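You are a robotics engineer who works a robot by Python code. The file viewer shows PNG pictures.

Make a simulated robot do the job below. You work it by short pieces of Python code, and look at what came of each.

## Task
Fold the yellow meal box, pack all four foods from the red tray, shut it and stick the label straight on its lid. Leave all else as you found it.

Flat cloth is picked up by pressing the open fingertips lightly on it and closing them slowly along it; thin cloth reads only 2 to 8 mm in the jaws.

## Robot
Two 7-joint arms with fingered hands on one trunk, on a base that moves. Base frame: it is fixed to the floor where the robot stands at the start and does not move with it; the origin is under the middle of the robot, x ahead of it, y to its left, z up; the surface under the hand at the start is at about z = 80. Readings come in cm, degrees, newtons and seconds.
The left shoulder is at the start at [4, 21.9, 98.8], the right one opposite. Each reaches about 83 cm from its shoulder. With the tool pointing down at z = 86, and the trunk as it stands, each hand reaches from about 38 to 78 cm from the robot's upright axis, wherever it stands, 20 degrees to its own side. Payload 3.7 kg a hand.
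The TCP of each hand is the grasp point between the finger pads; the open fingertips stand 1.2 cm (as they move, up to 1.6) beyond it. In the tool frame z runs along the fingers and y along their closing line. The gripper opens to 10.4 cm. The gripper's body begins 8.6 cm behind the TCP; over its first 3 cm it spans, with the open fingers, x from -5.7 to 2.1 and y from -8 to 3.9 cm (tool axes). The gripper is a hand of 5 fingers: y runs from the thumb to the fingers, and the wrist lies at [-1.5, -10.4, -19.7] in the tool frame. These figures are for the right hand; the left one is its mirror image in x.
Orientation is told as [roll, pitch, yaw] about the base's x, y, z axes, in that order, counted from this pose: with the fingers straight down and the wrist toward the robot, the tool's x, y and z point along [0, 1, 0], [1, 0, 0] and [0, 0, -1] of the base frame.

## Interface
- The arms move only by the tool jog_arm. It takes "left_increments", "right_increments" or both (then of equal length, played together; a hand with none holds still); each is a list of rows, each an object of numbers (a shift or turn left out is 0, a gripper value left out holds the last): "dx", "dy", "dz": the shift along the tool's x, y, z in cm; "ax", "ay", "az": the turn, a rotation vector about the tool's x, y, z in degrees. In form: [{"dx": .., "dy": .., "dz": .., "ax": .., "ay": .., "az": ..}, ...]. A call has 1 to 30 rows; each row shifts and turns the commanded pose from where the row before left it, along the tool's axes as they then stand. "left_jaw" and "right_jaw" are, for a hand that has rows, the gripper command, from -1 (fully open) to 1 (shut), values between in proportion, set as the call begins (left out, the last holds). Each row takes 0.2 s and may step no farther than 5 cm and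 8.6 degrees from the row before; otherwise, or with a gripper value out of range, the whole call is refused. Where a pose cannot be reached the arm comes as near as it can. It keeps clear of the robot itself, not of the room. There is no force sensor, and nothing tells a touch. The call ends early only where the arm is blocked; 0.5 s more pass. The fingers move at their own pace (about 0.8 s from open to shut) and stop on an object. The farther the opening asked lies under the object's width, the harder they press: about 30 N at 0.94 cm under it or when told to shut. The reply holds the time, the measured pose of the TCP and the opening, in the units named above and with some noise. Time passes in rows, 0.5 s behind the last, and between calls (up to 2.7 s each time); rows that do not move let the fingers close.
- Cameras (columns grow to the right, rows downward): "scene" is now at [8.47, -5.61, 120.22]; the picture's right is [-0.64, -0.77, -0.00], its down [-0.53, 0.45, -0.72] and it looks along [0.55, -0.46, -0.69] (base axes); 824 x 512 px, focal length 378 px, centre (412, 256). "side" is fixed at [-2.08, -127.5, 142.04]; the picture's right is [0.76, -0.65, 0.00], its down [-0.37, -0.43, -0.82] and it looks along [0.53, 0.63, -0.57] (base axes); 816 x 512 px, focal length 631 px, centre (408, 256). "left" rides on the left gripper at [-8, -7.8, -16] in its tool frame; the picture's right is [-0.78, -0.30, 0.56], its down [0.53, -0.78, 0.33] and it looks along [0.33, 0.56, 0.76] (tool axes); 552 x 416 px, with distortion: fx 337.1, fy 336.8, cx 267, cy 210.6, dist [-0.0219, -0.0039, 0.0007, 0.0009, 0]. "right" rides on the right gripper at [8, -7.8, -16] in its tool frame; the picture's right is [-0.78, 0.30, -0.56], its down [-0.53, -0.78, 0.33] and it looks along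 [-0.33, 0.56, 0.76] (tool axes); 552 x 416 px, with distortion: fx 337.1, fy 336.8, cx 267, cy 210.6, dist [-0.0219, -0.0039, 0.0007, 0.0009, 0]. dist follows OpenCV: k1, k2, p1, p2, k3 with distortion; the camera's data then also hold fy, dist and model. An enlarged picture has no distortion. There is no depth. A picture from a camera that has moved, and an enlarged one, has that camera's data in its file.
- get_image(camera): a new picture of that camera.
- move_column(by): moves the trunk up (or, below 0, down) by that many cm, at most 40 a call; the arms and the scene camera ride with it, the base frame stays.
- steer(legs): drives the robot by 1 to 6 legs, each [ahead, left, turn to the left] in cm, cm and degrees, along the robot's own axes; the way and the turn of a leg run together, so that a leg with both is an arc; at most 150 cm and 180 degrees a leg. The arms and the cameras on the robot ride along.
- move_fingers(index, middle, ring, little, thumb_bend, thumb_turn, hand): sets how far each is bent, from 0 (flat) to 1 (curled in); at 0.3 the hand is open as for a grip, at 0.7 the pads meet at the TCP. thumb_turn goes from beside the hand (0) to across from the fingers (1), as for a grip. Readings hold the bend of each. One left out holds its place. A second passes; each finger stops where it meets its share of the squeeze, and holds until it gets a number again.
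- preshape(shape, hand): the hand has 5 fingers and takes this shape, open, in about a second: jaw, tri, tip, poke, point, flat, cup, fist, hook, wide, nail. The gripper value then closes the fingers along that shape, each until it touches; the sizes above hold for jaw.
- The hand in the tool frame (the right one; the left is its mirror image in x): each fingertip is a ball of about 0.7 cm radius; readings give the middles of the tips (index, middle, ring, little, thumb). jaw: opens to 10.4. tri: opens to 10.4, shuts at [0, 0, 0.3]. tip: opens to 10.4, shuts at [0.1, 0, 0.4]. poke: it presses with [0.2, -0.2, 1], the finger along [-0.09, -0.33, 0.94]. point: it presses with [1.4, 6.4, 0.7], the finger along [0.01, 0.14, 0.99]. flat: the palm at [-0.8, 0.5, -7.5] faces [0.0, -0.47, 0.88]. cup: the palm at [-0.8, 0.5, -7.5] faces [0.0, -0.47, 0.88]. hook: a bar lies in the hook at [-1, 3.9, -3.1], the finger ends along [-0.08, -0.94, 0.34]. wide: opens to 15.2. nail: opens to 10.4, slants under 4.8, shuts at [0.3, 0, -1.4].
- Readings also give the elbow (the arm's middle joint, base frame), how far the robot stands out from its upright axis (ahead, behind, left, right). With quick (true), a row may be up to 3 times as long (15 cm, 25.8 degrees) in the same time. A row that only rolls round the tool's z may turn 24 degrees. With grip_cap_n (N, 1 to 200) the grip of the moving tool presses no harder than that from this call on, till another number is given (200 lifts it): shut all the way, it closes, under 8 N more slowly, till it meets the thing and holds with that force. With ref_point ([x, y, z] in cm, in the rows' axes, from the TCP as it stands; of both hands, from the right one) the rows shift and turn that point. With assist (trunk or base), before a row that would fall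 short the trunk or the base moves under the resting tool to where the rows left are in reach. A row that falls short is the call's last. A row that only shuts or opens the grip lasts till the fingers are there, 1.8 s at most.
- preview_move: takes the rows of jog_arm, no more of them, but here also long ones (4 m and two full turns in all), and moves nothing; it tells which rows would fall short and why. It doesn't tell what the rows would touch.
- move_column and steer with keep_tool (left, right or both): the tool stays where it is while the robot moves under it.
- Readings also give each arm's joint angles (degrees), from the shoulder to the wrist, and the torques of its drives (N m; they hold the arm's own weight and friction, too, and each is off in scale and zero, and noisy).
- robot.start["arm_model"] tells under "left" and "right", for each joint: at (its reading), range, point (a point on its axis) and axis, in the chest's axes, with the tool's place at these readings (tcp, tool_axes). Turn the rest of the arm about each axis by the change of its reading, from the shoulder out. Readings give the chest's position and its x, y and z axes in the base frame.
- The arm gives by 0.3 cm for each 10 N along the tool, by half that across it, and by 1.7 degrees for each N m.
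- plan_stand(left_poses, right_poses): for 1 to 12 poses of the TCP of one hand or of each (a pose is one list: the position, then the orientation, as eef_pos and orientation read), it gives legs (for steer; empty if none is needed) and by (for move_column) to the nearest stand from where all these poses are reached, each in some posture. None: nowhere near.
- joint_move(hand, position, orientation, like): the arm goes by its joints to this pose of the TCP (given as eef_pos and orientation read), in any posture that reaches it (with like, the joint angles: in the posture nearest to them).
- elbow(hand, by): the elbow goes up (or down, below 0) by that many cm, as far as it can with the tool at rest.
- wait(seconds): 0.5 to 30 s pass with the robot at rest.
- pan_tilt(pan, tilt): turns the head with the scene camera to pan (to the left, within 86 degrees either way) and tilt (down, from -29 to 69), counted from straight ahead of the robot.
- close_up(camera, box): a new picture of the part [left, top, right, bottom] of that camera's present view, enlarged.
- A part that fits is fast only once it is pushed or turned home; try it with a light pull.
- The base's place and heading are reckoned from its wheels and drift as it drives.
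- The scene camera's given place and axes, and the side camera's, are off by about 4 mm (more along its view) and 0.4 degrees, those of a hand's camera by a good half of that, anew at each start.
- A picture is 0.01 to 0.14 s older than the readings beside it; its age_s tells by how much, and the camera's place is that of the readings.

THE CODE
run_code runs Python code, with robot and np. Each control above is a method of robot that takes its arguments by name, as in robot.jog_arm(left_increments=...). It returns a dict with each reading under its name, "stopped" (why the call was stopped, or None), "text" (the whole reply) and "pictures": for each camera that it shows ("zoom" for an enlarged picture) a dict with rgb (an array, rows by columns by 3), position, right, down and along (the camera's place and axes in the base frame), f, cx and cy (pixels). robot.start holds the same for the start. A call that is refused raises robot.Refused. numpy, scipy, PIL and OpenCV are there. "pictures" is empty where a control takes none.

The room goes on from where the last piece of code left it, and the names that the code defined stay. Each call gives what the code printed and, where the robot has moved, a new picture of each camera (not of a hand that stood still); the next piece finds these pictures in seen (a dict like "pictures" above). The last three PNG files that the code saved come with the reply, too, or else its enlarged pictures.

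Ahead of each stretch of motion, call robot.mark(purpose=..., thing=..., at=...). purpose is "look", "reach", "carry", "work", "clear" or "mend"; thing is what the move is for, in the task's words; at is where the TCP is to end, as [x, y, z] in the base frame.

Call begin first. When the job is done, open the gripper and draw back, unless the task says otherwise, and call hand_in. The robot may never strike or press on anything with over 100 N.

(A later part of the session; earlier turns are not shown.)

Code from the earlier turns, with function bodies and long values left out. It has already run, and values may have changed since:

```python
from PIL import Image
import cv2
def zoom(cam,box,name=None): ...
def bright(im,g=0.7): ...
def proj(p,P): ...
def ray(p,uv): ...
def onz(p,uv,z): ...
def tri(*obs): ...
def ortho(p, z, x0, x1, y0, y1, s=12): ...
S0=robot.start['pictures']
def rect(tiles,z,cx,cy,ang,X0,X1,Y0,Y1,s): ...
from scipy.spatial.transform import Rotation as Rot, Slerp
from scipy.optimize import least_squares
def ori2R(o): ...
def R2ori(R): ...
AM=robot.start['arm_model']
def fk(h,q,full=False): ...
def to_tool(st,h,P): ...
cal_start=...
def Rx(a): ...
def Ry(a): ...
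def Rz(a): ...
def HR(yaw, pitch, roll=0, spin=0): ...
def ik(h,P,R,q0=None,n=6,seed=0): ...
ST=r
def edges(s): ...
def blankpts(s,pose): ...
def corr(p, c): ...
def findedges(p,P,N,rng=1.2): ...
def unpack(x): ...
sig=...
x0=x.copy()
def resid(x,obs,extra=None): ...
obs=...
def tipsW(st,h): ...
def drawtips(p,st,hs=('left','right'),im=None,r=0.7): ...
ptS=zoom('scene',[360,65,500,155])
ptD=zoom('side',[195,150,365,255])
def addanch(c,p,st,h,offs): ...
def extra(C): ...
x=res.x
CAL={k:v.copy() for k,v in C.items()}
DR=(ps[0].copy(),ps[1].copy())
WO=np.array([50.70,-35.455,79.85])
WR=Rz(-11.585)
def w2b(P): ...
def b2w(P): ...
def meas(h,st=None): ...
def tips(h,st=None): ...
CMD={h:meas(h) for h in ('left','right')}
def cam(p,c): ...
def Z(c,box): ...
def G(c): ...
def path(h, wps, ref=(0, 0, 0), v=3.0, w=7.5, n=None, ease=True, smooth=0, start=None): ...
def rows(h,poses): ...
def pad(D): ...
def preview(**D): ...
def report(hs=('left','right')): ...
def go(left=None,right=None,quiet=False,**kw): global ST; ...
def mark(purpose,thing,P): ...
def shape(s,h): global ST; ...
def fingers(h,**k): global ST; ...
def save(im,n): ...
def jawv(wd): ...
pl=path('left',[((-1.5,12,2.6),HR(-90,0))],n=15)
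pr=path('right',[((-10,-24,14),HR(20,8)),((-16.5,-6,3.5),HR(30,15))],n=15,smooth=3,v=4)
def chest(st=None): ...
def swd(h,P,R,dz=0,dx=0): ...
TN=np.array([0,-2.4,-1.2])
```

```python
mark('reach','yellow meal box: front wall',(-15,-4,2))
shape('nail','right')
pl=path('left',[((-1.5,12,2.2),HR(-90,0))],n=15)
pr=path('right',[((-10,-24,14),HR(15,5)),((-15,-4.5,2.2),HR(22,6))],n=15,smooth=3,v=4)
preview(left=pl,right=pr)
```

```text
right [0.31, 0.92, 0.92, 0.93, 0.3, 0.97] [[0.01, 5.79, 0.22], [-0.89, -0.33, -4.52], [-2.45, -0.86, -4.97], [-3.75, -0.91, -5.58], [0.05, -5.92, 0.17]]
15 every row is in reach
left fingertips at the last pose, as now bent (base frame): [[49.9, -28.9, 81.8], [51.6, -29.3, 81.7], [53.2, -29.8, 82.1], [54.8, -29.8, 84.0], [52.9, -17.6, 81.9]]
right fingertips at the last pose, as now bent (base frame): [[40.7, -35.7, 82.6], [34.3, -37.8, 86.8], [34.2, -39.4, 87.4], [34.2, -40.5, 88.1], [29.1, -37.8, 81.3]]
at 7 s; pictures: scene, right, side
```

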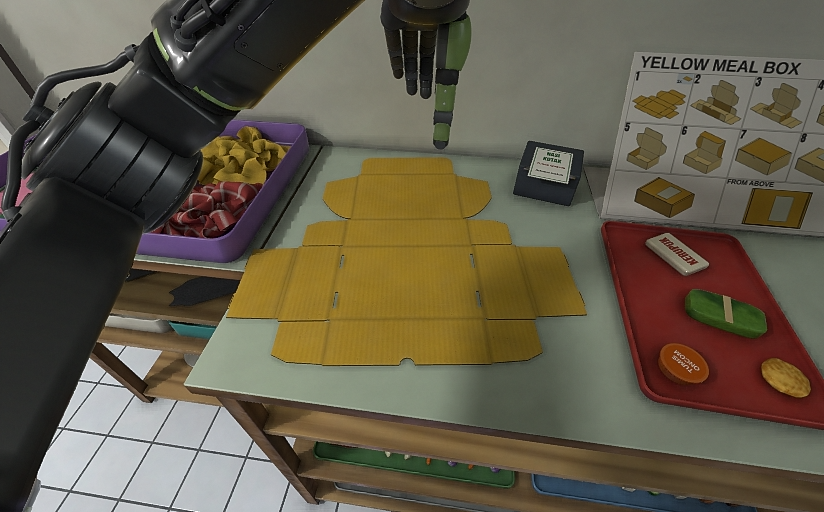

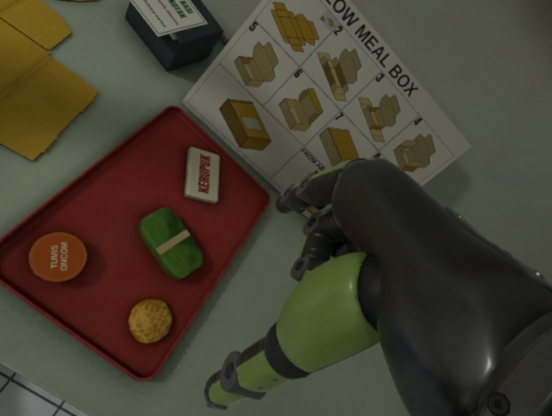

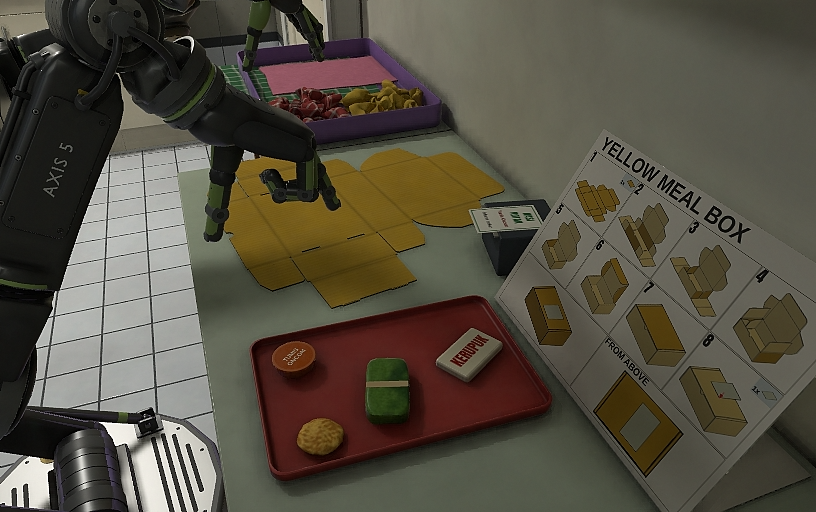

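```python
pl=path('left',[((-1.5,10,6),HR(-85,0)),((-1.5,12,1.9),HR(-90,0))],n=16,smooth=1)
pr=path('right',[((-10,-24,14),HR(15,5)),((-15.3,-4.5,1.9),HR(22,6))],n=16,smooth=3,v=4)
go(pl,pr,right_jaw=jawv(3.0)); print(ST['right_bend'],ST['right_fingertips'])
T=tips('right')[4]
def zat(c,P,half=40):
    p=G(c); uv=proj(p,P); H,W=p['rgb'].shape[:2]; hw=half; hh=half*H/W
    u=np.clip(uv[0],hw,W-hw); v=np.clip(uv[1],hh,H-hh)
    return Z(c,[int(round(a)) for a in (u-hw,v-hh,u+hw,v+hh)])
def dt(p,hs=('left','right'),im=None,r=0.7,g=0.6):
    im=bright(p['rgb'],g).copy() if im is None else im
    for h in hs:
        for T in tips(h):
            z=(T-p['position'])@p['along']
            if z<1: continue
            v=(T-p['position']);v/=np.linalg.norm(v);a=np.cross(v,[0,0,1.]);a/=np.linalg.norm(a);b=np.cross(v,a)
            t=np.linspace(0,2*np.pi,40)[:,None]; uv=proj(p,T+r*(np.cos(t)*a+np.sin(t)*b))-0.5
            if np.abs(uv).max()<5000: cv2.polylines(im,[np.round(uv*8).astype(np.int32)],True,(255,0,0),1,cv2.LINE_AA,3)
    return im
p1=zat('side',T+[1,0,2],55); save(dt(p1),'z1.png')
p2=zat('right',T+[1,0,1],70); save(dt(p2),'z2.png')
```

```text
left tcp [-1.49 12.14  1.76] err [ 0.01  0.14 -0.14] [-0.1  0.1  0.1] w 10.34 q [62.7, 35.4, -57.2, 82.2, 94.3, -78.5, -51.7] elb [-24.  39.  16.]
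    tips [[-2.08, 6.34, 1.53], [-0.41, 6.22, 1.34], [1.24, 6.19, 1.83], [2.81, 6.41, 3.69], [-1.48, 18.02, 1.55]] tq [13.9, 1.3, 6.2, 2.58, 0.6, 0.45, 0.13]
right tcp [-15.54  -4.15   1.93] err [-0.24  0.35  0.03] [ 0.1 -0.2 -0.2] w 2.98 q [38.5, 28.5, -57.4, 137.9, 19.7, -97.6, 51.1] elb [-30. -35.   6.]
    tips [[-13.71, -3.18, 3.57], [-16.11, -5.28, 6.54], [-15.74, -6.93, 7.33], [-15.57, -8.01, 8.05], [-17.85, -4.87, 3.14]] tq [14.31, 0.97, 3.42, 4.04, -0.9, 0.47, 0.02]
[0.7, 0.93, 0.95, 0.96, 0.5, 1.0] [[0.22, 2.23, -1.41], [-0.84, -0.44, -4.68], [-2.51, -0.63, -5.5], [-3.57, -0.79, -6.24], [0.19, -2.26, -1.46]]
at 14 s; pictures: scene, right, left, side, z1.png, z2.png
```

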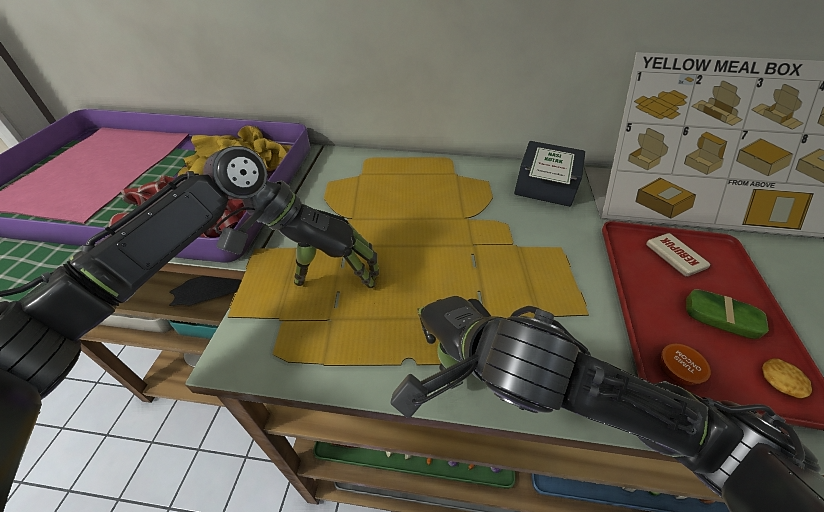

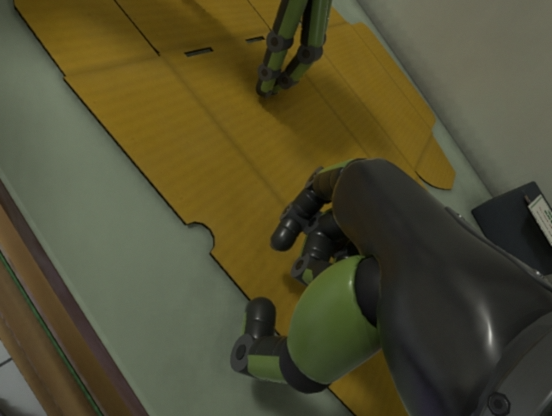

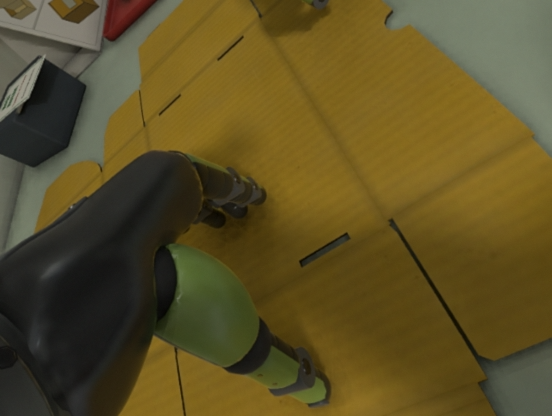

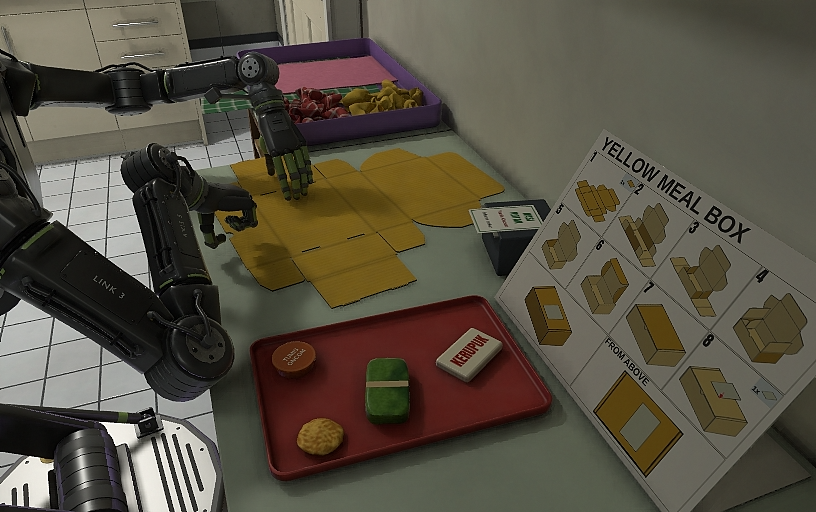

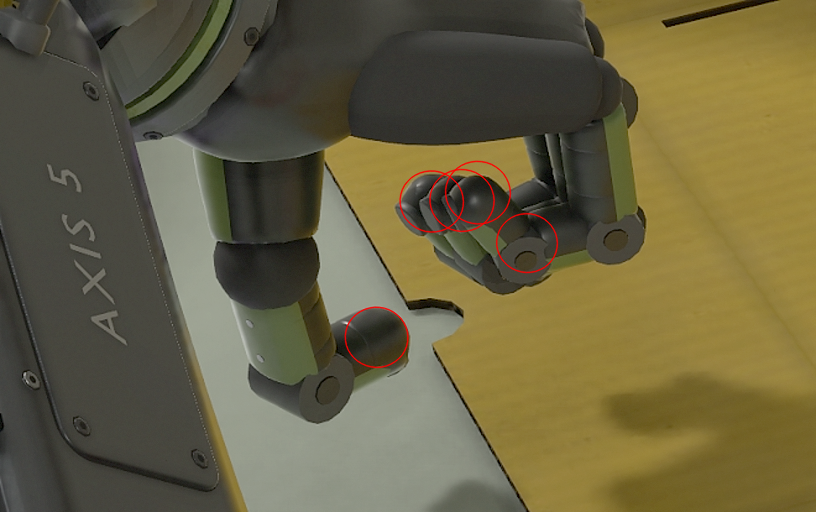

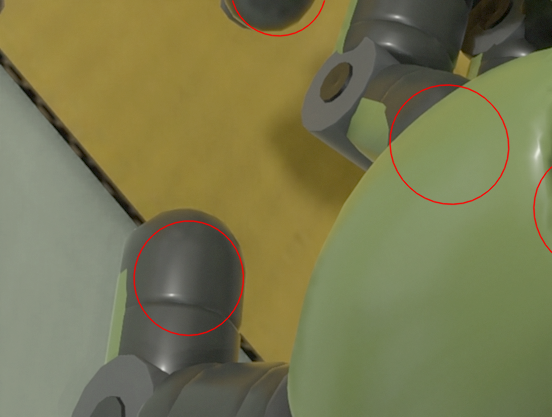

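```python
print(ST['robot x, y, heading'],ST['chest position'],ST['chest axes'])
P,R=meas('right')
def ontool(p,uv,h,tx):
    P,R=meas(h); o,d=ray(p,uv); o=R.T@(o-P); d=R.T@d; return o+d*(tx-o[0])/d[0]
for nm,uv,tx in [('IP',(326,389),-0.78),('tip',(378,339),0.19),('MCP',(266,272),0.1),('CMC',(258,150),0),('nail',(402,372),-0.2)]: print(nm,ontool(p1,uv,'right',tx).round(2))
p1=zat('side',T+[-0.5,0,0],22); save(dt(p1,hs=(),g=0.5),'z1.png')
p2=zat('left',T,40); save(dt(p2),'z2.png')
p3=zat('right',T+[-1,0,0],55); save(dt(p3),'z3.png')
```

```text
[-0.79, -24.54, -12.0] [-0.63, -24.81, 107.55] [[0.9785, -0.2063, -0.0011], [0.2063, 0.9785, -0.0009], [0.0013, 0.0006, 1.0]]
IP [-0.78 -4.37 -1.74]
tip [ 0.19 -2.24 -1.4 ]
MCP [ 0.1  -4.4  -4.73]
CMC [ 0.   -3.7  -7.73]
nail [-0.2  -2.12 -0.52]
at 14 s; pictures: z1.png, z2.png, z3.png
```

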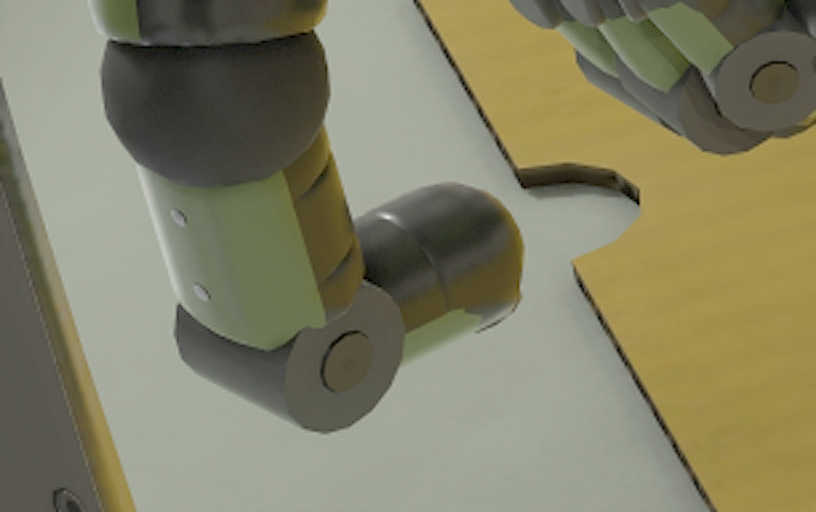

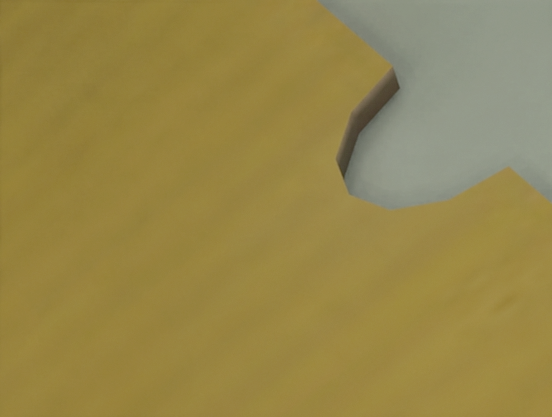

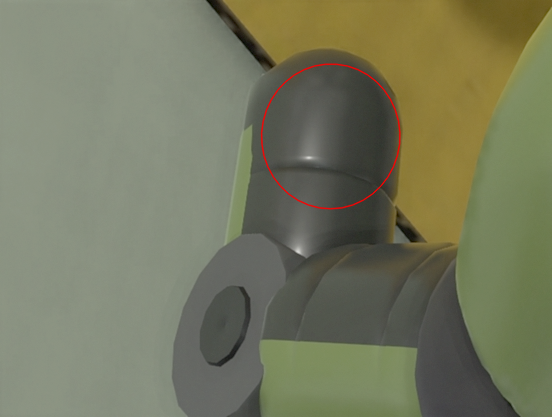

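```python
for nm,uv,tx in [('IP',(225,324),1.15),('tip',(322,128),0.19)]: print(nm,ontool(p3,uv,'right',tx).round(2))
print(ontool(p1,(348,361),'right',-0.78).round(2), ontool(p1,(452,252),'right',0.19).round(2))
# open-thumb views in right tool frame
def intool(p,Pos,Ori,mir=False):
    R=ori2R(Ori); q=dict(p); q['position']=R.T@(p['position']-np.array(Pos))
    for k in ('right','down','along'): q[k]=R.T@p[k]
    if mir:
        for k in ('position','right','down','along'): q[k]=q[k]*[-1,1,1]
    return q
vA=intool(corr(cal_start['right'][4],CAL['right']),robot.start['right_eef_pos'],robot.start['right_orientation'])
vB=intool(corr(ptS,CAL['scene']),[47.11,-38.41,111.09],[0.1,0.2,-11.8],True)
vC=intool(corr(ptD,CAL['side']),np.array([21.42,-79.67,111.1])+[0,0.27,0],[0.1,0.1,-11.8])
sc=dict(S0['scene']); sc.update(f=377.5*10.24,cx=(412-600)*10.24+412,cy=(256-110)*10.24+256)
vD=intool(corr(sc,CAL['scene']),robot.start['right_eef_pos'],robot.start['right_orientation'])
def onx(q,uv,tx):
    o,d=ray(q,uv); return (o+d*(tx-o[0])/d[0]).round(2)
print('side: ball',onx(vC,(94,408),0),'IP',onx(vC,(125,316),-0.95),'nail top',onx(vC,(48,399),0),'nail end',onx(vC,(66,445),0),'nail mid',onx(vC,(54,422),0))
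print('scene: ball',onx(vD,(357,370),0),'IP',onx(vD,(331,191),0.95),'nail top',onx(vD,(447,354),0),'nail end',onx(vD,(410,434),0),'nail mid',onx(vD,(433,394),0))
def draw_nail(q,c,tilt,a=0.5,b=0.46,th=0.07):
    im=bright(q['rgb'],0.55).copy(); u=np.array([0,np.sin(np.radians(tilt)),np.cos(np.radians(tilt))]); n=np.array([0,-u[2],u[1]])
    t=np.linspace(0,2*np.pi,40)[:,None]
    for k in (-1,1):
        uv=proj(q,c+k*th*n+a*np.cos(t)*u+b*np.sin(t)*np.array([1,0,0]))-0.5; cv2.polylines(im,[np.round(uv*8).astype(np.int32)],True,(255,0,0),1,cv2.LINE_AA,3)
    return im
c=np.array([0.05,-6.66,0.42])
save(np.hstack([draw_nail(vA,c,3)[200:416,50:350],draw_nail(vB,c,3)[296:512,350:600],draw_nail(vC,c,3)[280:496,0:200]]).repeat(2,0).repeat(2,1),'z1.png')
```

```text
IP [ 1.15 -4.54 -2.41]
tip [ 0.19 -2.16 -1.24]
[-0.78 -4.32 -1.68] [ 0.19 -2.28 -1.41]
side: ball [ 0.   -5.79  0.43] IP [-0.95 -5.05 -1.91] nail top [ 0.   -6.59 -0.01] nail end [ 0.   -6.44  1.08] nail mid [ 0.   -6.57  0.52]
scene: ball [ 0.   -5.9   0.39] IP [ 0.95 -5.39 -1.71] nail top [ 0.   -6.81 -0.11] nail end [ 0.   -6.72  0.85] nail mid [ 0.   -6.82  0.35]
at 14 s; pictures: z1.png
```

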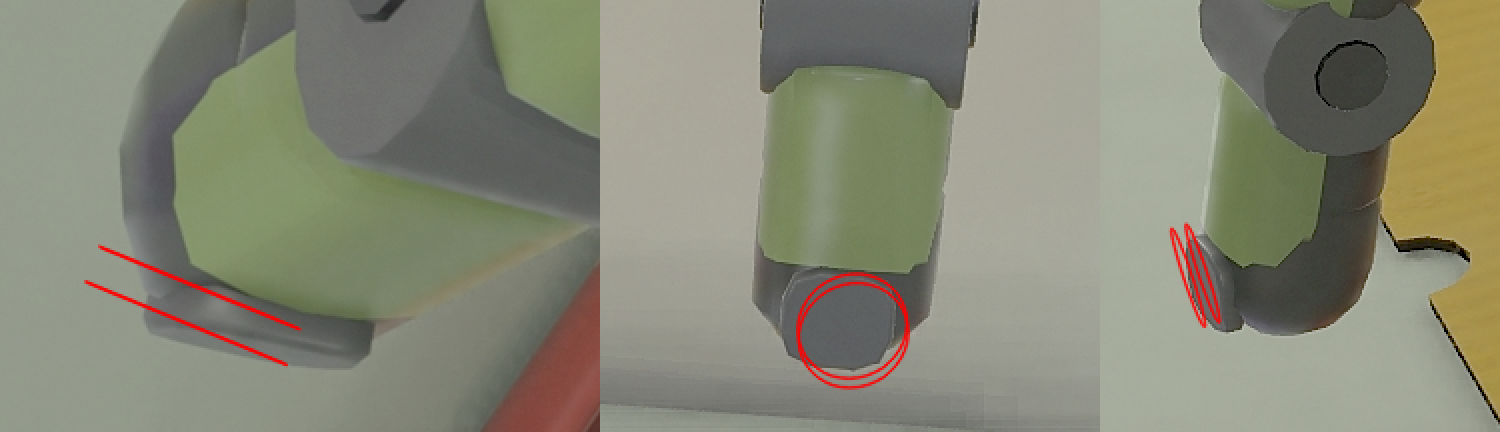

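```python
mark('reach','yellow meal box: front wall',(-14,-2,1.5))
ST=robot.elbow(hand='right',by=7); print(ST['stopped']); report(('right',))
pl=path('left',[((-1.5,12,0.95),HR(-90,0))],n=5)
pr=path('right',[((-17.0,-4.0,2.0),HR(28,14))],ref=(0.1,-3.9,-0.7),n=5)
preview(left=pl,right=pr)
```

```text
None
right tcp [-15.55  -4.19   1.92] err [-0.25  0.31  0.02] [ 0.3 -0.3 -0.3] w 2.98 q [55.3, 34.9, -74.0, 138.1, 25.6, -91.4, 66.7] elb [-26. -39.  13.]
    tips [[-13.72, -3.23, 3.57], [-16.13, -5.34, 6.52], [-15.77, -7.0, 7.31], [-15.6, -8.08, 8.02], [-17.86, -4.91, 3.12]] tq [14.73, 0.33, 4.33, 2.93, -0.92, 0.44, -0.07]
5 every row is in reach
left fingertips at the last pose, as now bent (base frame): [[49.9, -28.9, 80.6], [51.6, -29.4, 80.5], [53.2, -29.8, 80.9], [54.7, -29.8, 82.8], [52.9, -17.6, 80.7]]
right fingertips at the last pose, as now bent (base frame): [[38.6, -34.1, 84.1], [35.7, -36.1, 86.7], [35.7, -37.8, 87.5], [35.8, -38.9, 88.0], [34.4, -35.3, 83.1]]
at 15 s; pictures: scene, side
```

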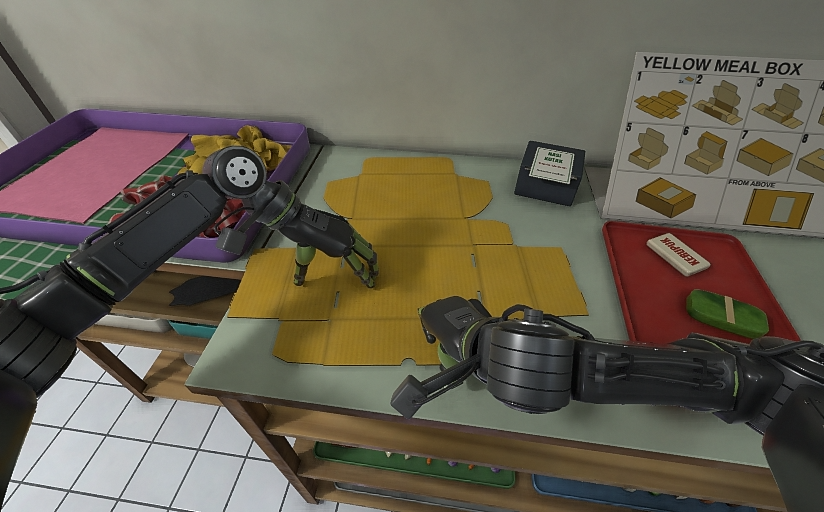

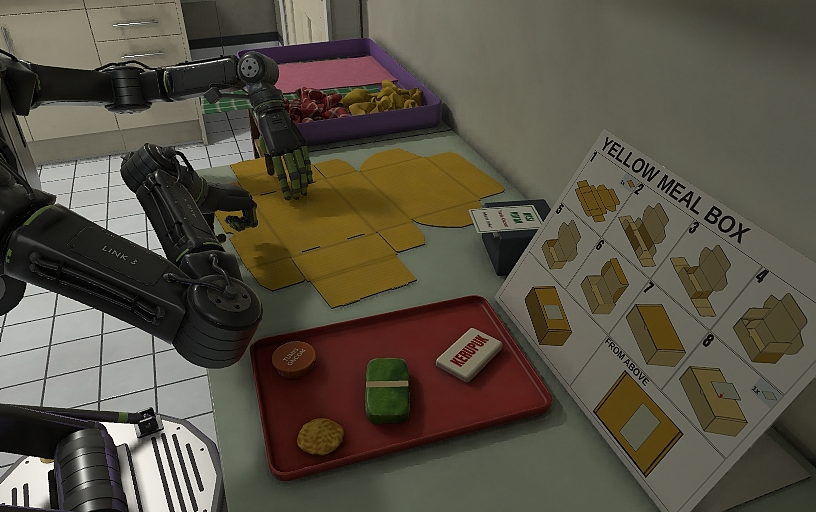

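```python
pr=path('right',[((-17.0,-4.2,2.2),HR(28,14))],ref=(0.1,-3.9,-0.7),n=5)
go(pl,pr,right_jaw=jawv(6.0)); print(ST['right_bend'],ST['right_fingertips']); print(ST['left_bend'],ST['left_fingertips'])
T=tips('right')[4]
p3=zat('right',T+[0,0,0],70); save(dt(p3),'z1.png')
```

```text
left tcp [-1.46 11.9   1.48] err [ 0.04 -0.1   0.53] [-0.8 -0.3 -0. ] w 10.37 q [62.5, 35.8, -58.0, 82.1, 95.3, -76.9, -52.8] elb [-24.  39.  17.]
    tips [[-2.06, 6.1, 1.32], [-0.39, 5.98, 1.14], [1.26, 5.95, 1.64], [2.82, 6.19, 3.51], [-1.44, 17.78, 1.2]] tq [10.9, 1.21, 3.89, 1.87, -0.19, 0.41, 0.18]
right tcp [-13.74  -2.31   2.43] err [-0.27  0.12 -0.03] [-0.   0.1  0.2] w 6.0 q [54.6, 37.0, -75.9, 136.4, 19.1, -79.7, 62.7] elb [-27. -40.  13.]
    tips [[-10.7, -0.73, 3.82], [-14.71, -3.78, 6.87], [-14.25, -5.44, 7.62], [-14.05, -6.53, 8.3], [-17.14, -4.03, 2.06]] tq [16.17, 0.58, 4.31, 3.31, -1.03, 0.44, -0.02]
[0.5, 0.93, 0.95, 0.96, 0.38, 1.0] [[-0.04, 3.66, -0.53], [-0.84, -0.44, -4.68], [-2.51, -0.63, -5.5], [-3.57, -0.79, -6.24], [0.09, -3.79, -0.56]]
[0.3, 0.3, 0.3, 0.3, 0.3, 0.97] [[-0.6, 5.8, 0.24], [1.07, 5.92, 0.43], [2.72, 5.96, -0.06], [4.29, 5.74, -1.93], [0.02, -5.88, 0.2]]
at 17 s; pictures: scene, right, left, side, z1.png
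```

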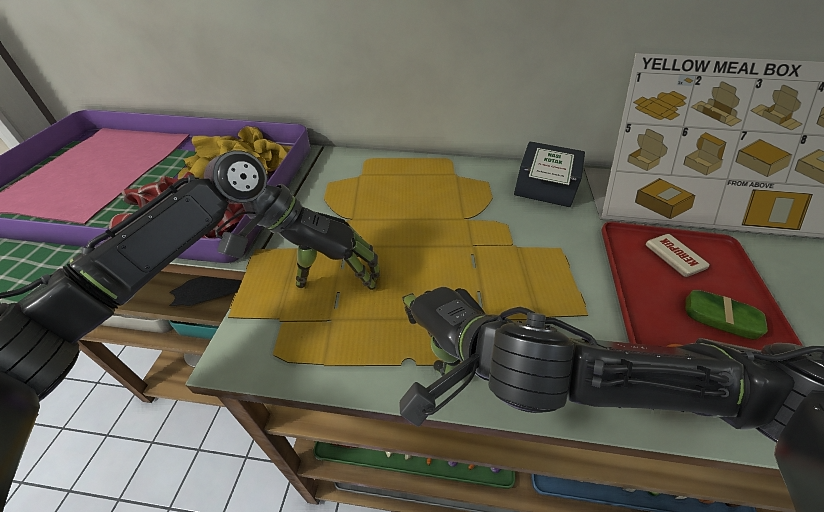

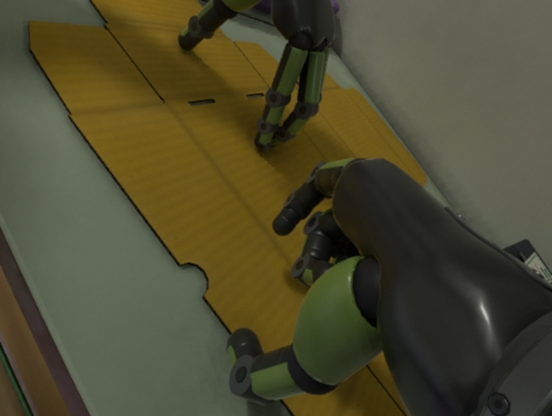

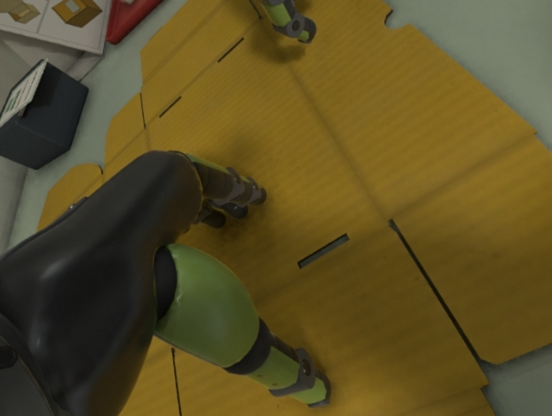

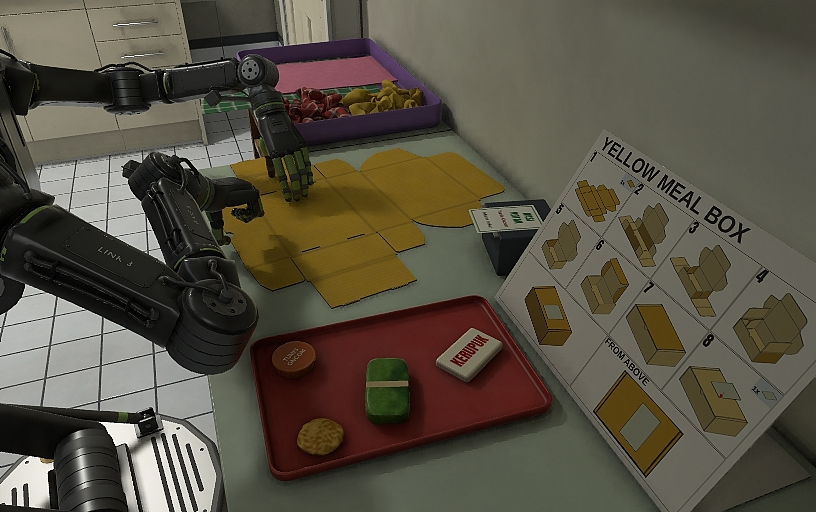

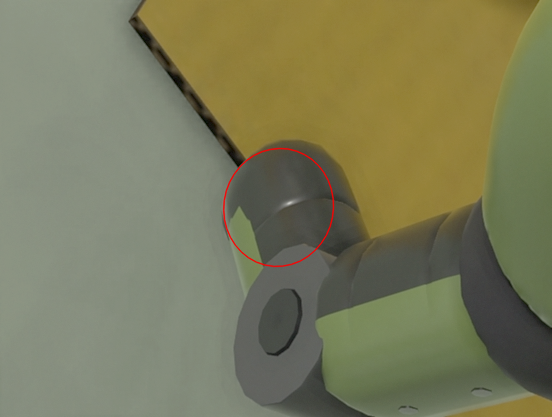

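```python
print('IP',ontool(p3,(280,322),'right',0.80).round(2))
x0[26]=80.30; sig[26]=0.04
res=least_squares(resid,x,args=(obs,extra),loss='soft_l1'); x=res.x
C,ps,s=unpack(x); print({k:v.round(2) for k,v in C.items()},ps,{k:round(float(v),2) for k,v in s.items()})
CAL={k:v.copy() for k,v in C.items()}; DR=(ps[0].copy(),ps[1].copy())
cb={h:(w2b(CMD[h][0]),WR@CMD[h][1]) for h in CMD}
WO=np.array([ps[1][0],ps[1][1],80.02]); WR=Rz(ps[1][3])
CMD={h:(b2w(cb[h][0]),WR.T@cb[h][1]) for h in CMD}
report()
# articulated box model (top/inner surface), angles in degrees
TZ=0.28
def panels(A,pose=(0,0,0)):
    g=lambda k:A.get(k,0.0); out={}
    def H(p,ax,a):
        R=Rot.from_rotvec(np.radians(a)*np.array(ax,float)).as_matrix(); p=np.array([*p,TZ*0.5]); M=np.eye(4); M[:3,:3]=R; M[:3,3]=p-R@p; return M
    B=np.eye(4); B[:3,:3]=Rz(pose[2]); B[:2,3]=pose[:2]
    def put(n,M,pts): out[n]=(np.c_[np.array(pts,float),np.full(len(pts),TZ),np.ones(len(pts))]@M.T)[:,:3]
    put('base',B,[(-8.2,-12.35),(8.2,-12.35),(8.2,12.35),(-8.2,12.35)])
    for nm,f in (('f',-1),('b',1)):
        M=B@H((f*8.2,0),(0,-f,0),g(nm)); put(nm,M,[(f*8.2,-12.05),(f*15.97,-12.05),(f*15.97,12.05),(f*8.2,12.05)])
        for sd,k in (('l',1),('r',-1)):
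            put(nm+sd,M@H((0,k*12.05),(k,0,0),g(nm+sd)),[(f*a,k*b) for a,b in [(8.5,12.05),(8.5,19.45),(8.8,19.76),(14.2,19.76),(15.44,17.25),(15.78,12.05)]])
    M=M@H((16.0,0),(0,-1,0),g('lid')); put('lid',M,[(16,-11.25),(31.95,-11.25),(31.95,11.25),(16,11.25)])
    put('tuck',M@H((31.95,0),(0,-1,0),g('tuck')),[(31.95,-10.77),(37,-10.77),(38.55,-10.1),(39.19,-8.6),(39.19,8.6),(38.55,10.1),(37,10.77),(31.95,10.77)])
    for sd,k in (('l',1),('r',-1)):
        put('d'+sd,M@H((0,k*11.25),(k,0,0),g('d'+sd)),[(a,k*b) for a,b in [(16.25,11.25),(16.6,12.8),(17.8,14.5),(19.9,16.3),(23,18.12),(28.95,18.12),(31.3,11.25)]])
        S=B@H((0,k*12.35),(k,0,0),g('s'+sd)); put('s'+sd,S,[(-8.33,k*12.35),(8.33,k*12.35),(8.33,k*20.2),(-8.33,k*20.2)])
        S=S@H((0,k*20.2),(k,0,0),g('o'+sd)); put('o'+sd,S,[(-7.9,k*20.2),(7.9,k*20.2),(7.9,k*20.85),(-7.9,k*20.85)])
        S=S@H((0,k*20.85),(k,0,0),g('i'+sd)); put('i'+sd,S,[(a,k*b) for a,b in [(-7.9,20.85),(7.9,20.85),(7.62,28.47),(5.9,28.47),(5.7,28.8),(2.9,28.8),(2.7,28.47),(-2.7,28.47),(-2.9,28.8),(-5.7,28.8),(-5.9,28.47),(-7.62,28.47)]])
    return out
ANG={}; BP=[0,0,0]
def ov(p,A=None,pose=None,only=None,g=0.65,tip=True):
    im=bright(p['rgb'],g).copy()
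    for n,P in panels(ANG if A is None else A,BP if pose is None else pose).items():
        if only and n not in only: continue
        Q=np.vstack([np.linspace(P[i],P[(i+1)%len(P)],6) for i in range(len(P))])
        if ((Q-p['position'])@p['along']).min()<1: continue
        uv=proj(p,Q)-0.5
        if np.abs(uv).max()<20000: cv2.polylines(im,[np.round(uv*8).astype(np.int32)],True,(0,90,255),1,cv2.LINE_AA,3)
    return dt(p,im=im) if tip else im
save(ov(Z('right',[20,20,420,416])),'z1.png'); save(ov(Z('scene',[215,140,605,385])),'z2.png')
```

```text
IP [ 0.8  -5.36 -2.81]
{'scene': array([ 0.25, -0.18, -0.43,  0.34,  0.14,  0.07]), 'side': array([-0.47,  0.03,  0.21,  0.14, -0.29, -0.07]), 'left': array([ 0.07, -0.1 ,  0.1 ,  0.38, -0.04, -0.05]), 'right': array([ 0.14, -0.52, -0.22, -0.02, -0.01, -0.05])} (array([ 50.58596823, -35.13210488,  80.27626679, -11.44467773]), array([ 50.62329596, -35.45426348,  80.27981494, -11.61727885])) {'fw': -15.94, 'fwY': 12.1, 'earY': 19.72, 'sideX': 8.35, 'inY': 28.41, 'inX0': 7.86, 'inX1': 7.6, 'tuckX': 39.11, 'tuckY': 10.74, 'dustY': 18.08, 'e0': 15.64, 'e1': 15.4, 'slY0': 11.48, 'slY1': 11.93, 'd0': 31.05, 'd1': 28.99}
left tcp [-1.39 11.92  1.31] err [ 0.04 -0.1   0.53] [-0.8 -0.3 -0. ] w 10.37 q [62.5, 35.8, -58.0, 82.1, 95.3, -76.9, -52.8] elb [-24.  39.  16.]
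    tips [[-1.99, 6.12, 1.15], [-0.32, 5.99, 0.97], [1.33, 5.96, 1.47], [2.89, 6.21, 3.34], [-1.37, 17.79, 1.03]] tq [10.9, 1.21, 3.89, 1.87, -0.19, 0.41, 0.18]
right tcp [-13.66  -2.3    2.26] err [-0.27  0.12 -0.03] [-0.   0.1  0.2] w 6.0 q [54.6, 37.0, -75.9, 136.4, 19.1, -79.7, 62.7] elb [-27. -40.  13.]
    tips [[-10.62, -0.72, 3.65], [-14.63, -3.78, 6.7], [-14.18, -5.43, 7.45], [-13.97, -6.52, 8.13], [-17.06, -4.03, 1.89]] tq [16.17, 0.58, 4.31, 3.31, -1.03, 0.44, -0.02]
at 17 s; pictures: z1.png, z2.png
```

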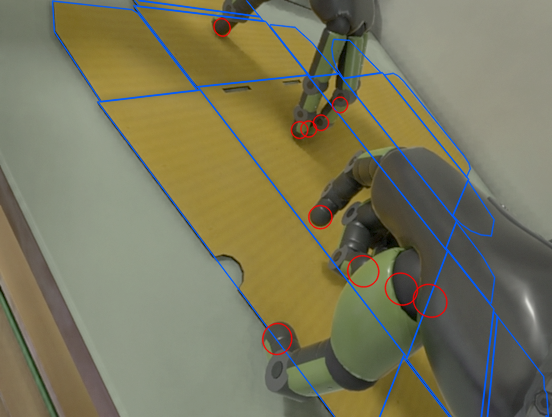

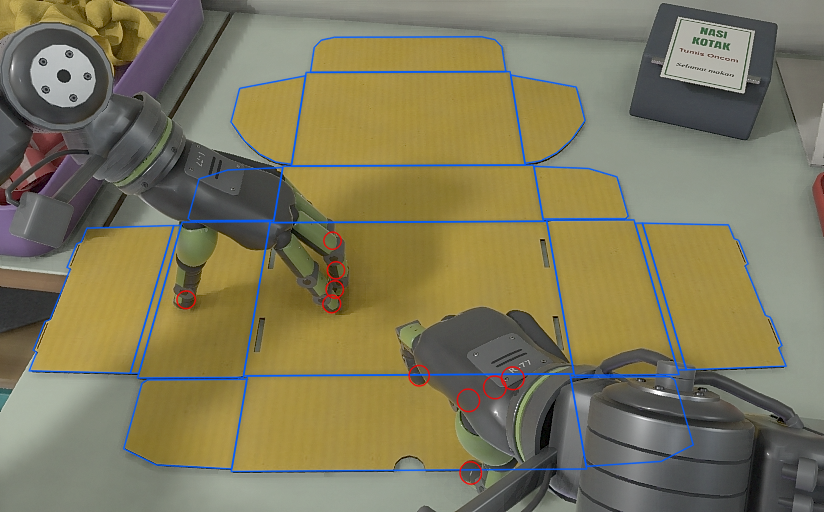

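```python
BIAS={'left':np.array([0.01,0.14,-0.14]),'right':np.array([-0.27,0.12,-0.03])}
def P_(h,P): return np.array(P,float)-BIAS[h]
mark('work','yellow meal box: front wall',(-13,-2.3,1.2))
ref=np.array([0.1,-3.5,-0.85]); Rr=HR(28,14)
pr=path('right',[(P_('right',(-16.95,-4.0,1.3)),Rr)],ref=ref,n=2)
pr+=path('right',[(P_('right',(-16.9,-4.0,0.74)),Rr)],ref=ref,n=2,start=pr[-1])
pr+=path('right',[(P_('right',(-16.05,-4.0,0.74)),Rr)],ref=ref,n=4,start=pr[-1])
go(right=pr,right_jaw=jawv(5.5)); print(ST['right_fingertips']); report(('left',))
T=tips('right')[4]
p3=zat('right',T,80); save(ov(p3),'z1.png')
p2=zat('scene',T,50); save(ov(p2),'z2.png')
```

```text
right tcp [-12.66  -2.53   0.96] err [-0.11 -0.01  0.17] [ 0. -0.  0.] w 5.45 q [53.4, 37.3, -76.3, 133.8, 17.9, -76.8, 61.9] elb [-27. -39.  12.]
    tips [[-10.0, -1.01, 2.66], [-13.65, -4.0, 5.39], [-13.26, -5.72, 6.05], [-13.0, -6.75, 6.82], [-16.08, -4.31, 1.01]] tq [15.02, 1.64, 3.99, 2.79, -1.0, 0.14, -0.11]
[[0.09, 3.39, -0.91], [-0.84, -0.44, -4.68], [-2.54, -0.73, -5.43], [-3.57, -0.79, -6.24], [0.03, -3.73, -0.98]]
left tcp [-1.38 11.92  1.34] err [ 0.05 -0.09  0.56] [-0.8 -0.3 -0. ] w 10.38 q [62.5, 35.8, -58.0, 82.1, 95.3, -76.8, -52.8] elb [-24.  39.  16.]
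    tips [[-1.98, 6.12, 1.18], [-0.31, 6.0, 1.0], [1.34, 5.96, 1.5], [2.9, 6.21, 3.37], [-1.36, 17.8, 1.06]] tq [10.69, 1.03, 3.69, 1.71, -0.14, 0.32, 0.17]
at 20 s; pictures: scene, right, side, z1.png, z2.png
```

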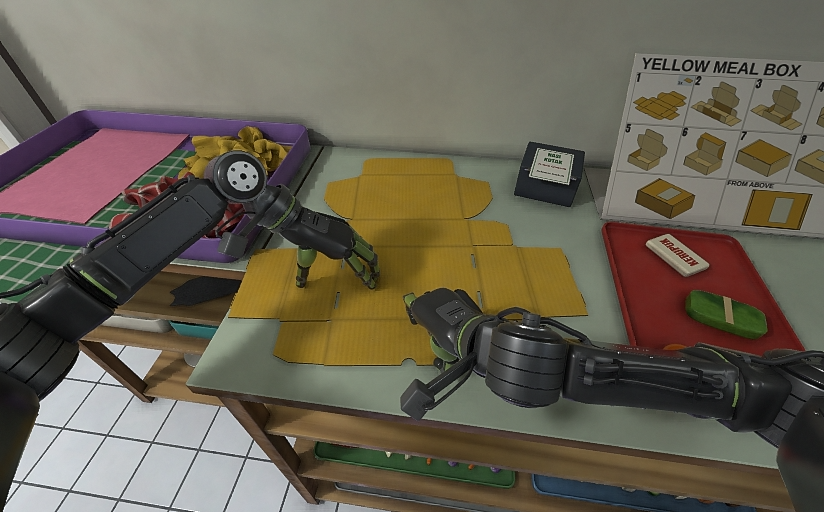

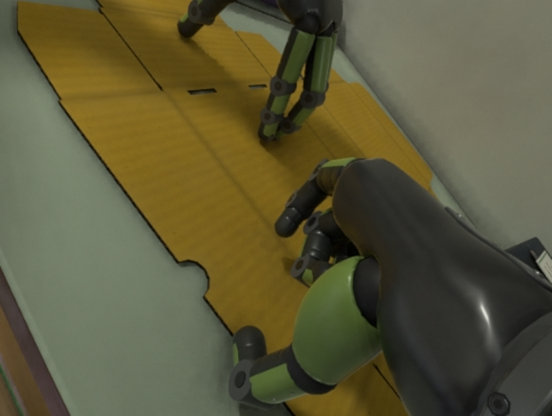

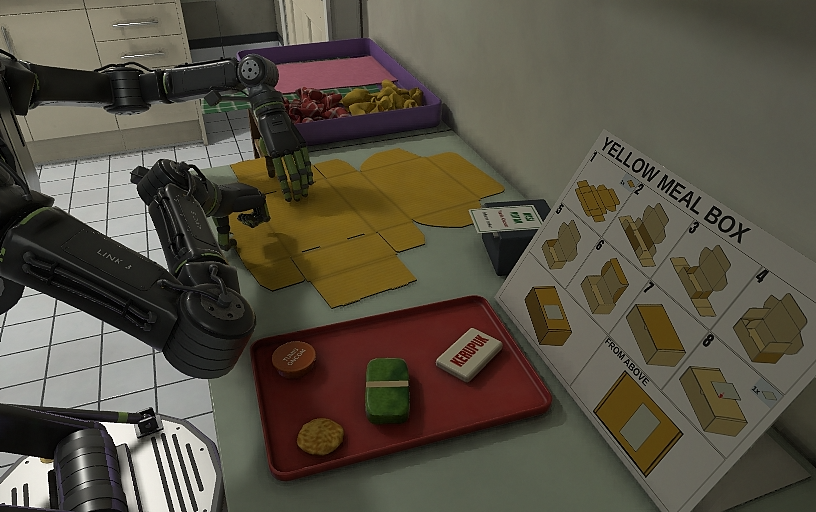

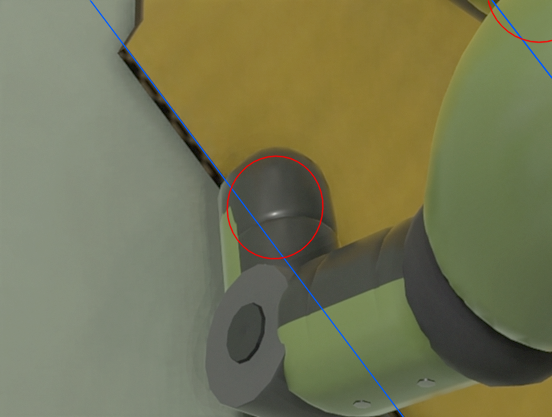

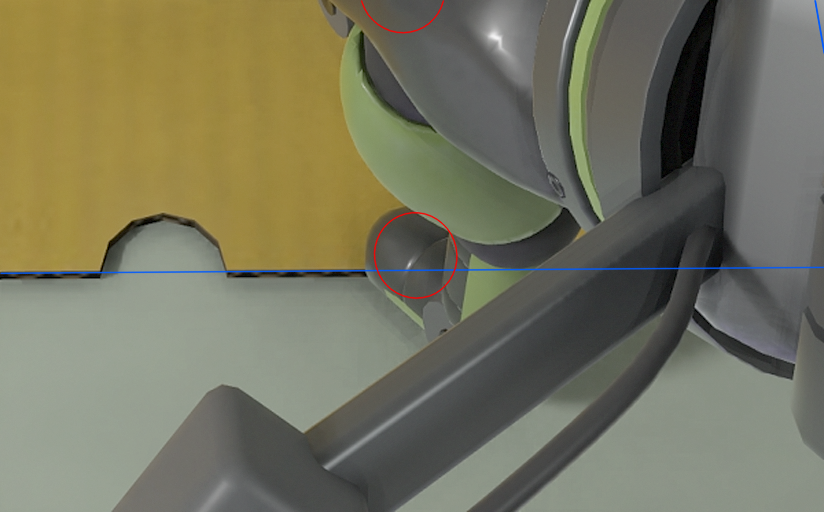

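```python
p1=zat('side',T,18); save(ov(p1,g=0.5),'z1.png')
p3=zat('right',T+[-0.5,0.5,-0.5],35); save(ov(p3,g=0.5),'z2.png')
p2=zat('scene',T+[-0.5,0,-0.5],18); save(ov(p2,g=0.5),'z3.png')
def wrench(h,st0,st1):
    P,R,pts,axs=fk(h,st1[h+'_joint angles'],True); c,A=chest(st1)
    J=np.array([np.cross(a,P-p)/100 for a,p in zip(axs,pts)])
    return J
```

```text
at 20 s; pictures: z1.png, z2.png, z3.png
```

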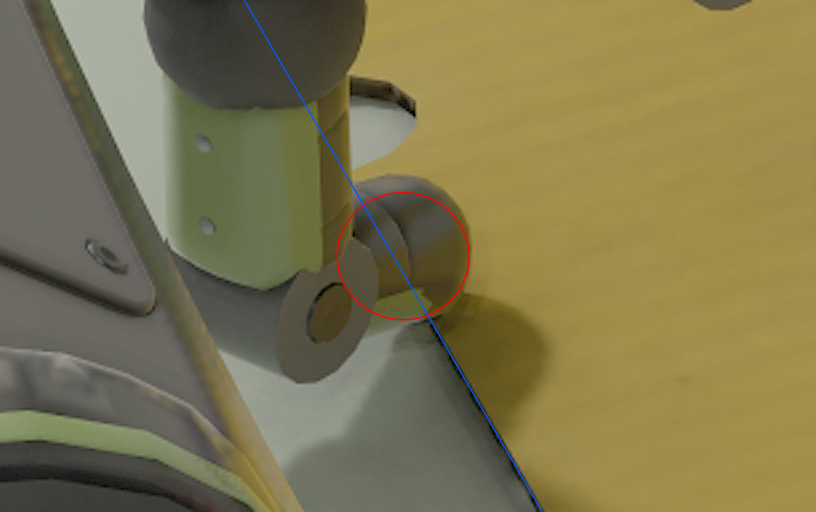

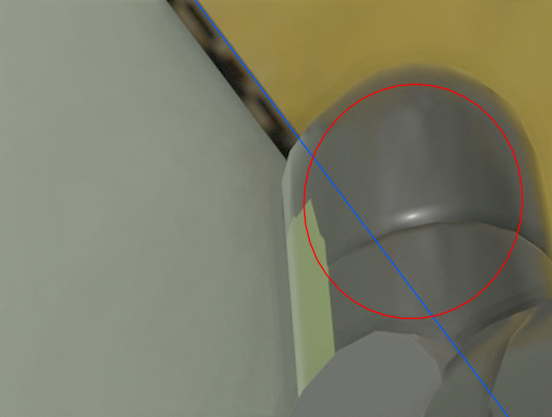

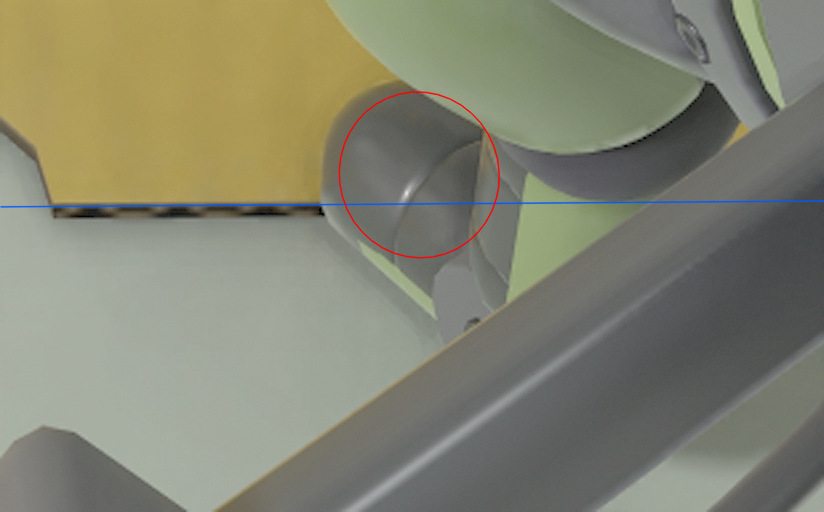

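```python
TI=tips('right')[0]
pa=zat('left',TI+[0.8,0.4,1],42); save(ov(pa,g=0.5,only=['x']),'z1.png')
pb=zat('right',TI+[0.5,0.2,0.3],42); save(ov(pb,g=0.5,only=['x']),'z2.png')
pc=zat('right',T+[-1,-0.5,0.5],55); save(ov(pc,g=0.5,only=['x']),'z3.png')
print(tri((p1,(404,248)),(p3,(410,195)),(p2,(410,170))))
print(ontool(p1,(328,312),'right',-1.35),ontool(p1,(328,312),'right',-1.0))
```

```text
(array([-16.0688063 ,  -4.24750067,   1.04978712]), [0.03, 0.04, 0.02])
[-1.35       -5.63170717 -2.47553541] [-1.         -5.43538533 -2.14009792]
at 20 s; pictures: z1.png, z2.png, z3.png
```

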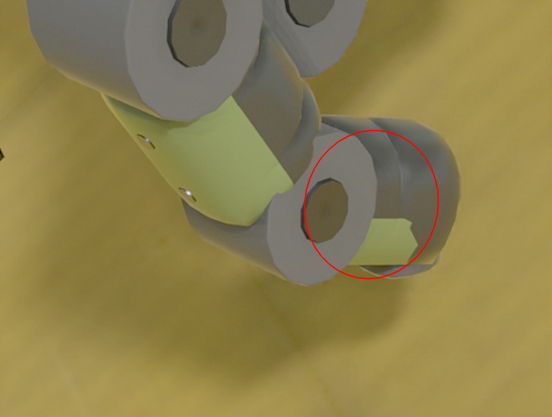

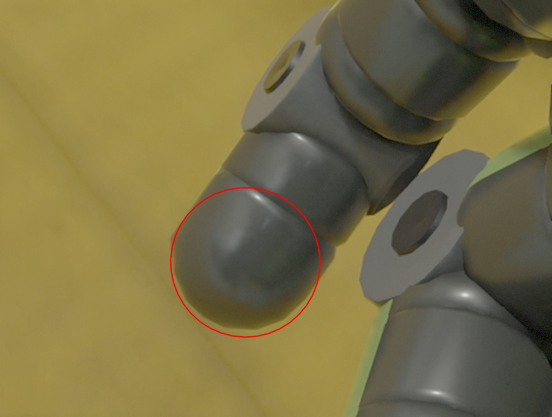

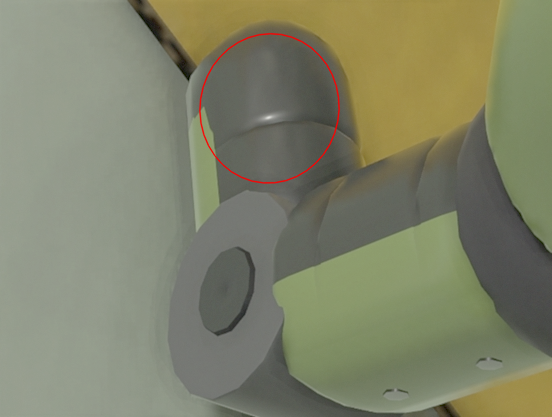

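```python
mark('mend','yellow meal box: front wall',(-13,-2.4,0.6))
ref=np.array([0.05,-3.68,-0.95]); BIAS['right']=np.array([-0.15,0.03,0.0])
pr=path('right',[(P_('right',(-17.0,-4.25,0.85)),Rr)],ref=ref,n=2)
pr+=path('right',[(P_('right',(-17.0,-4.25,0.40)),Rr)],ref=ref,n=2,start=pr[-1])
go(right=pr); print(ST['right_fingertips'])
T=tips('right')[4]
p1=zat('side',T,18); save(ov(p1,g=0.5),'z1.png')
```

```text
right tcp [-13.5   -2.44   0.8 ] err [-0.03  0.1   0.43] [-0.2 -0.   0.1] w 5.43 q [52.5, 37.2, -76.7, 135.1, 16.5, -78.0, 62.4] elb [-27. -40.  12.]
    tips [[-10.83, -0.91, 2.5], [-14.48, -3.9, 5.24], [-14.09, -5.62, 5.9], [-13.83, -6.64, 6.68], [-16.6, -4.16, 1.05]] tq [11.37, 0.28, 1.93, 2.43, 0.19, 0.18, -0.02]
[[0.09, 3.39, -0.91], [-0.84, -0.44, -4.68], [-2.54, -0.73, -5.43], [-3.57, -0.79, -6.24], [-0.06, -3.38, -1.09]]
at 21 s; pictures: scene, right, side, z1.png
```

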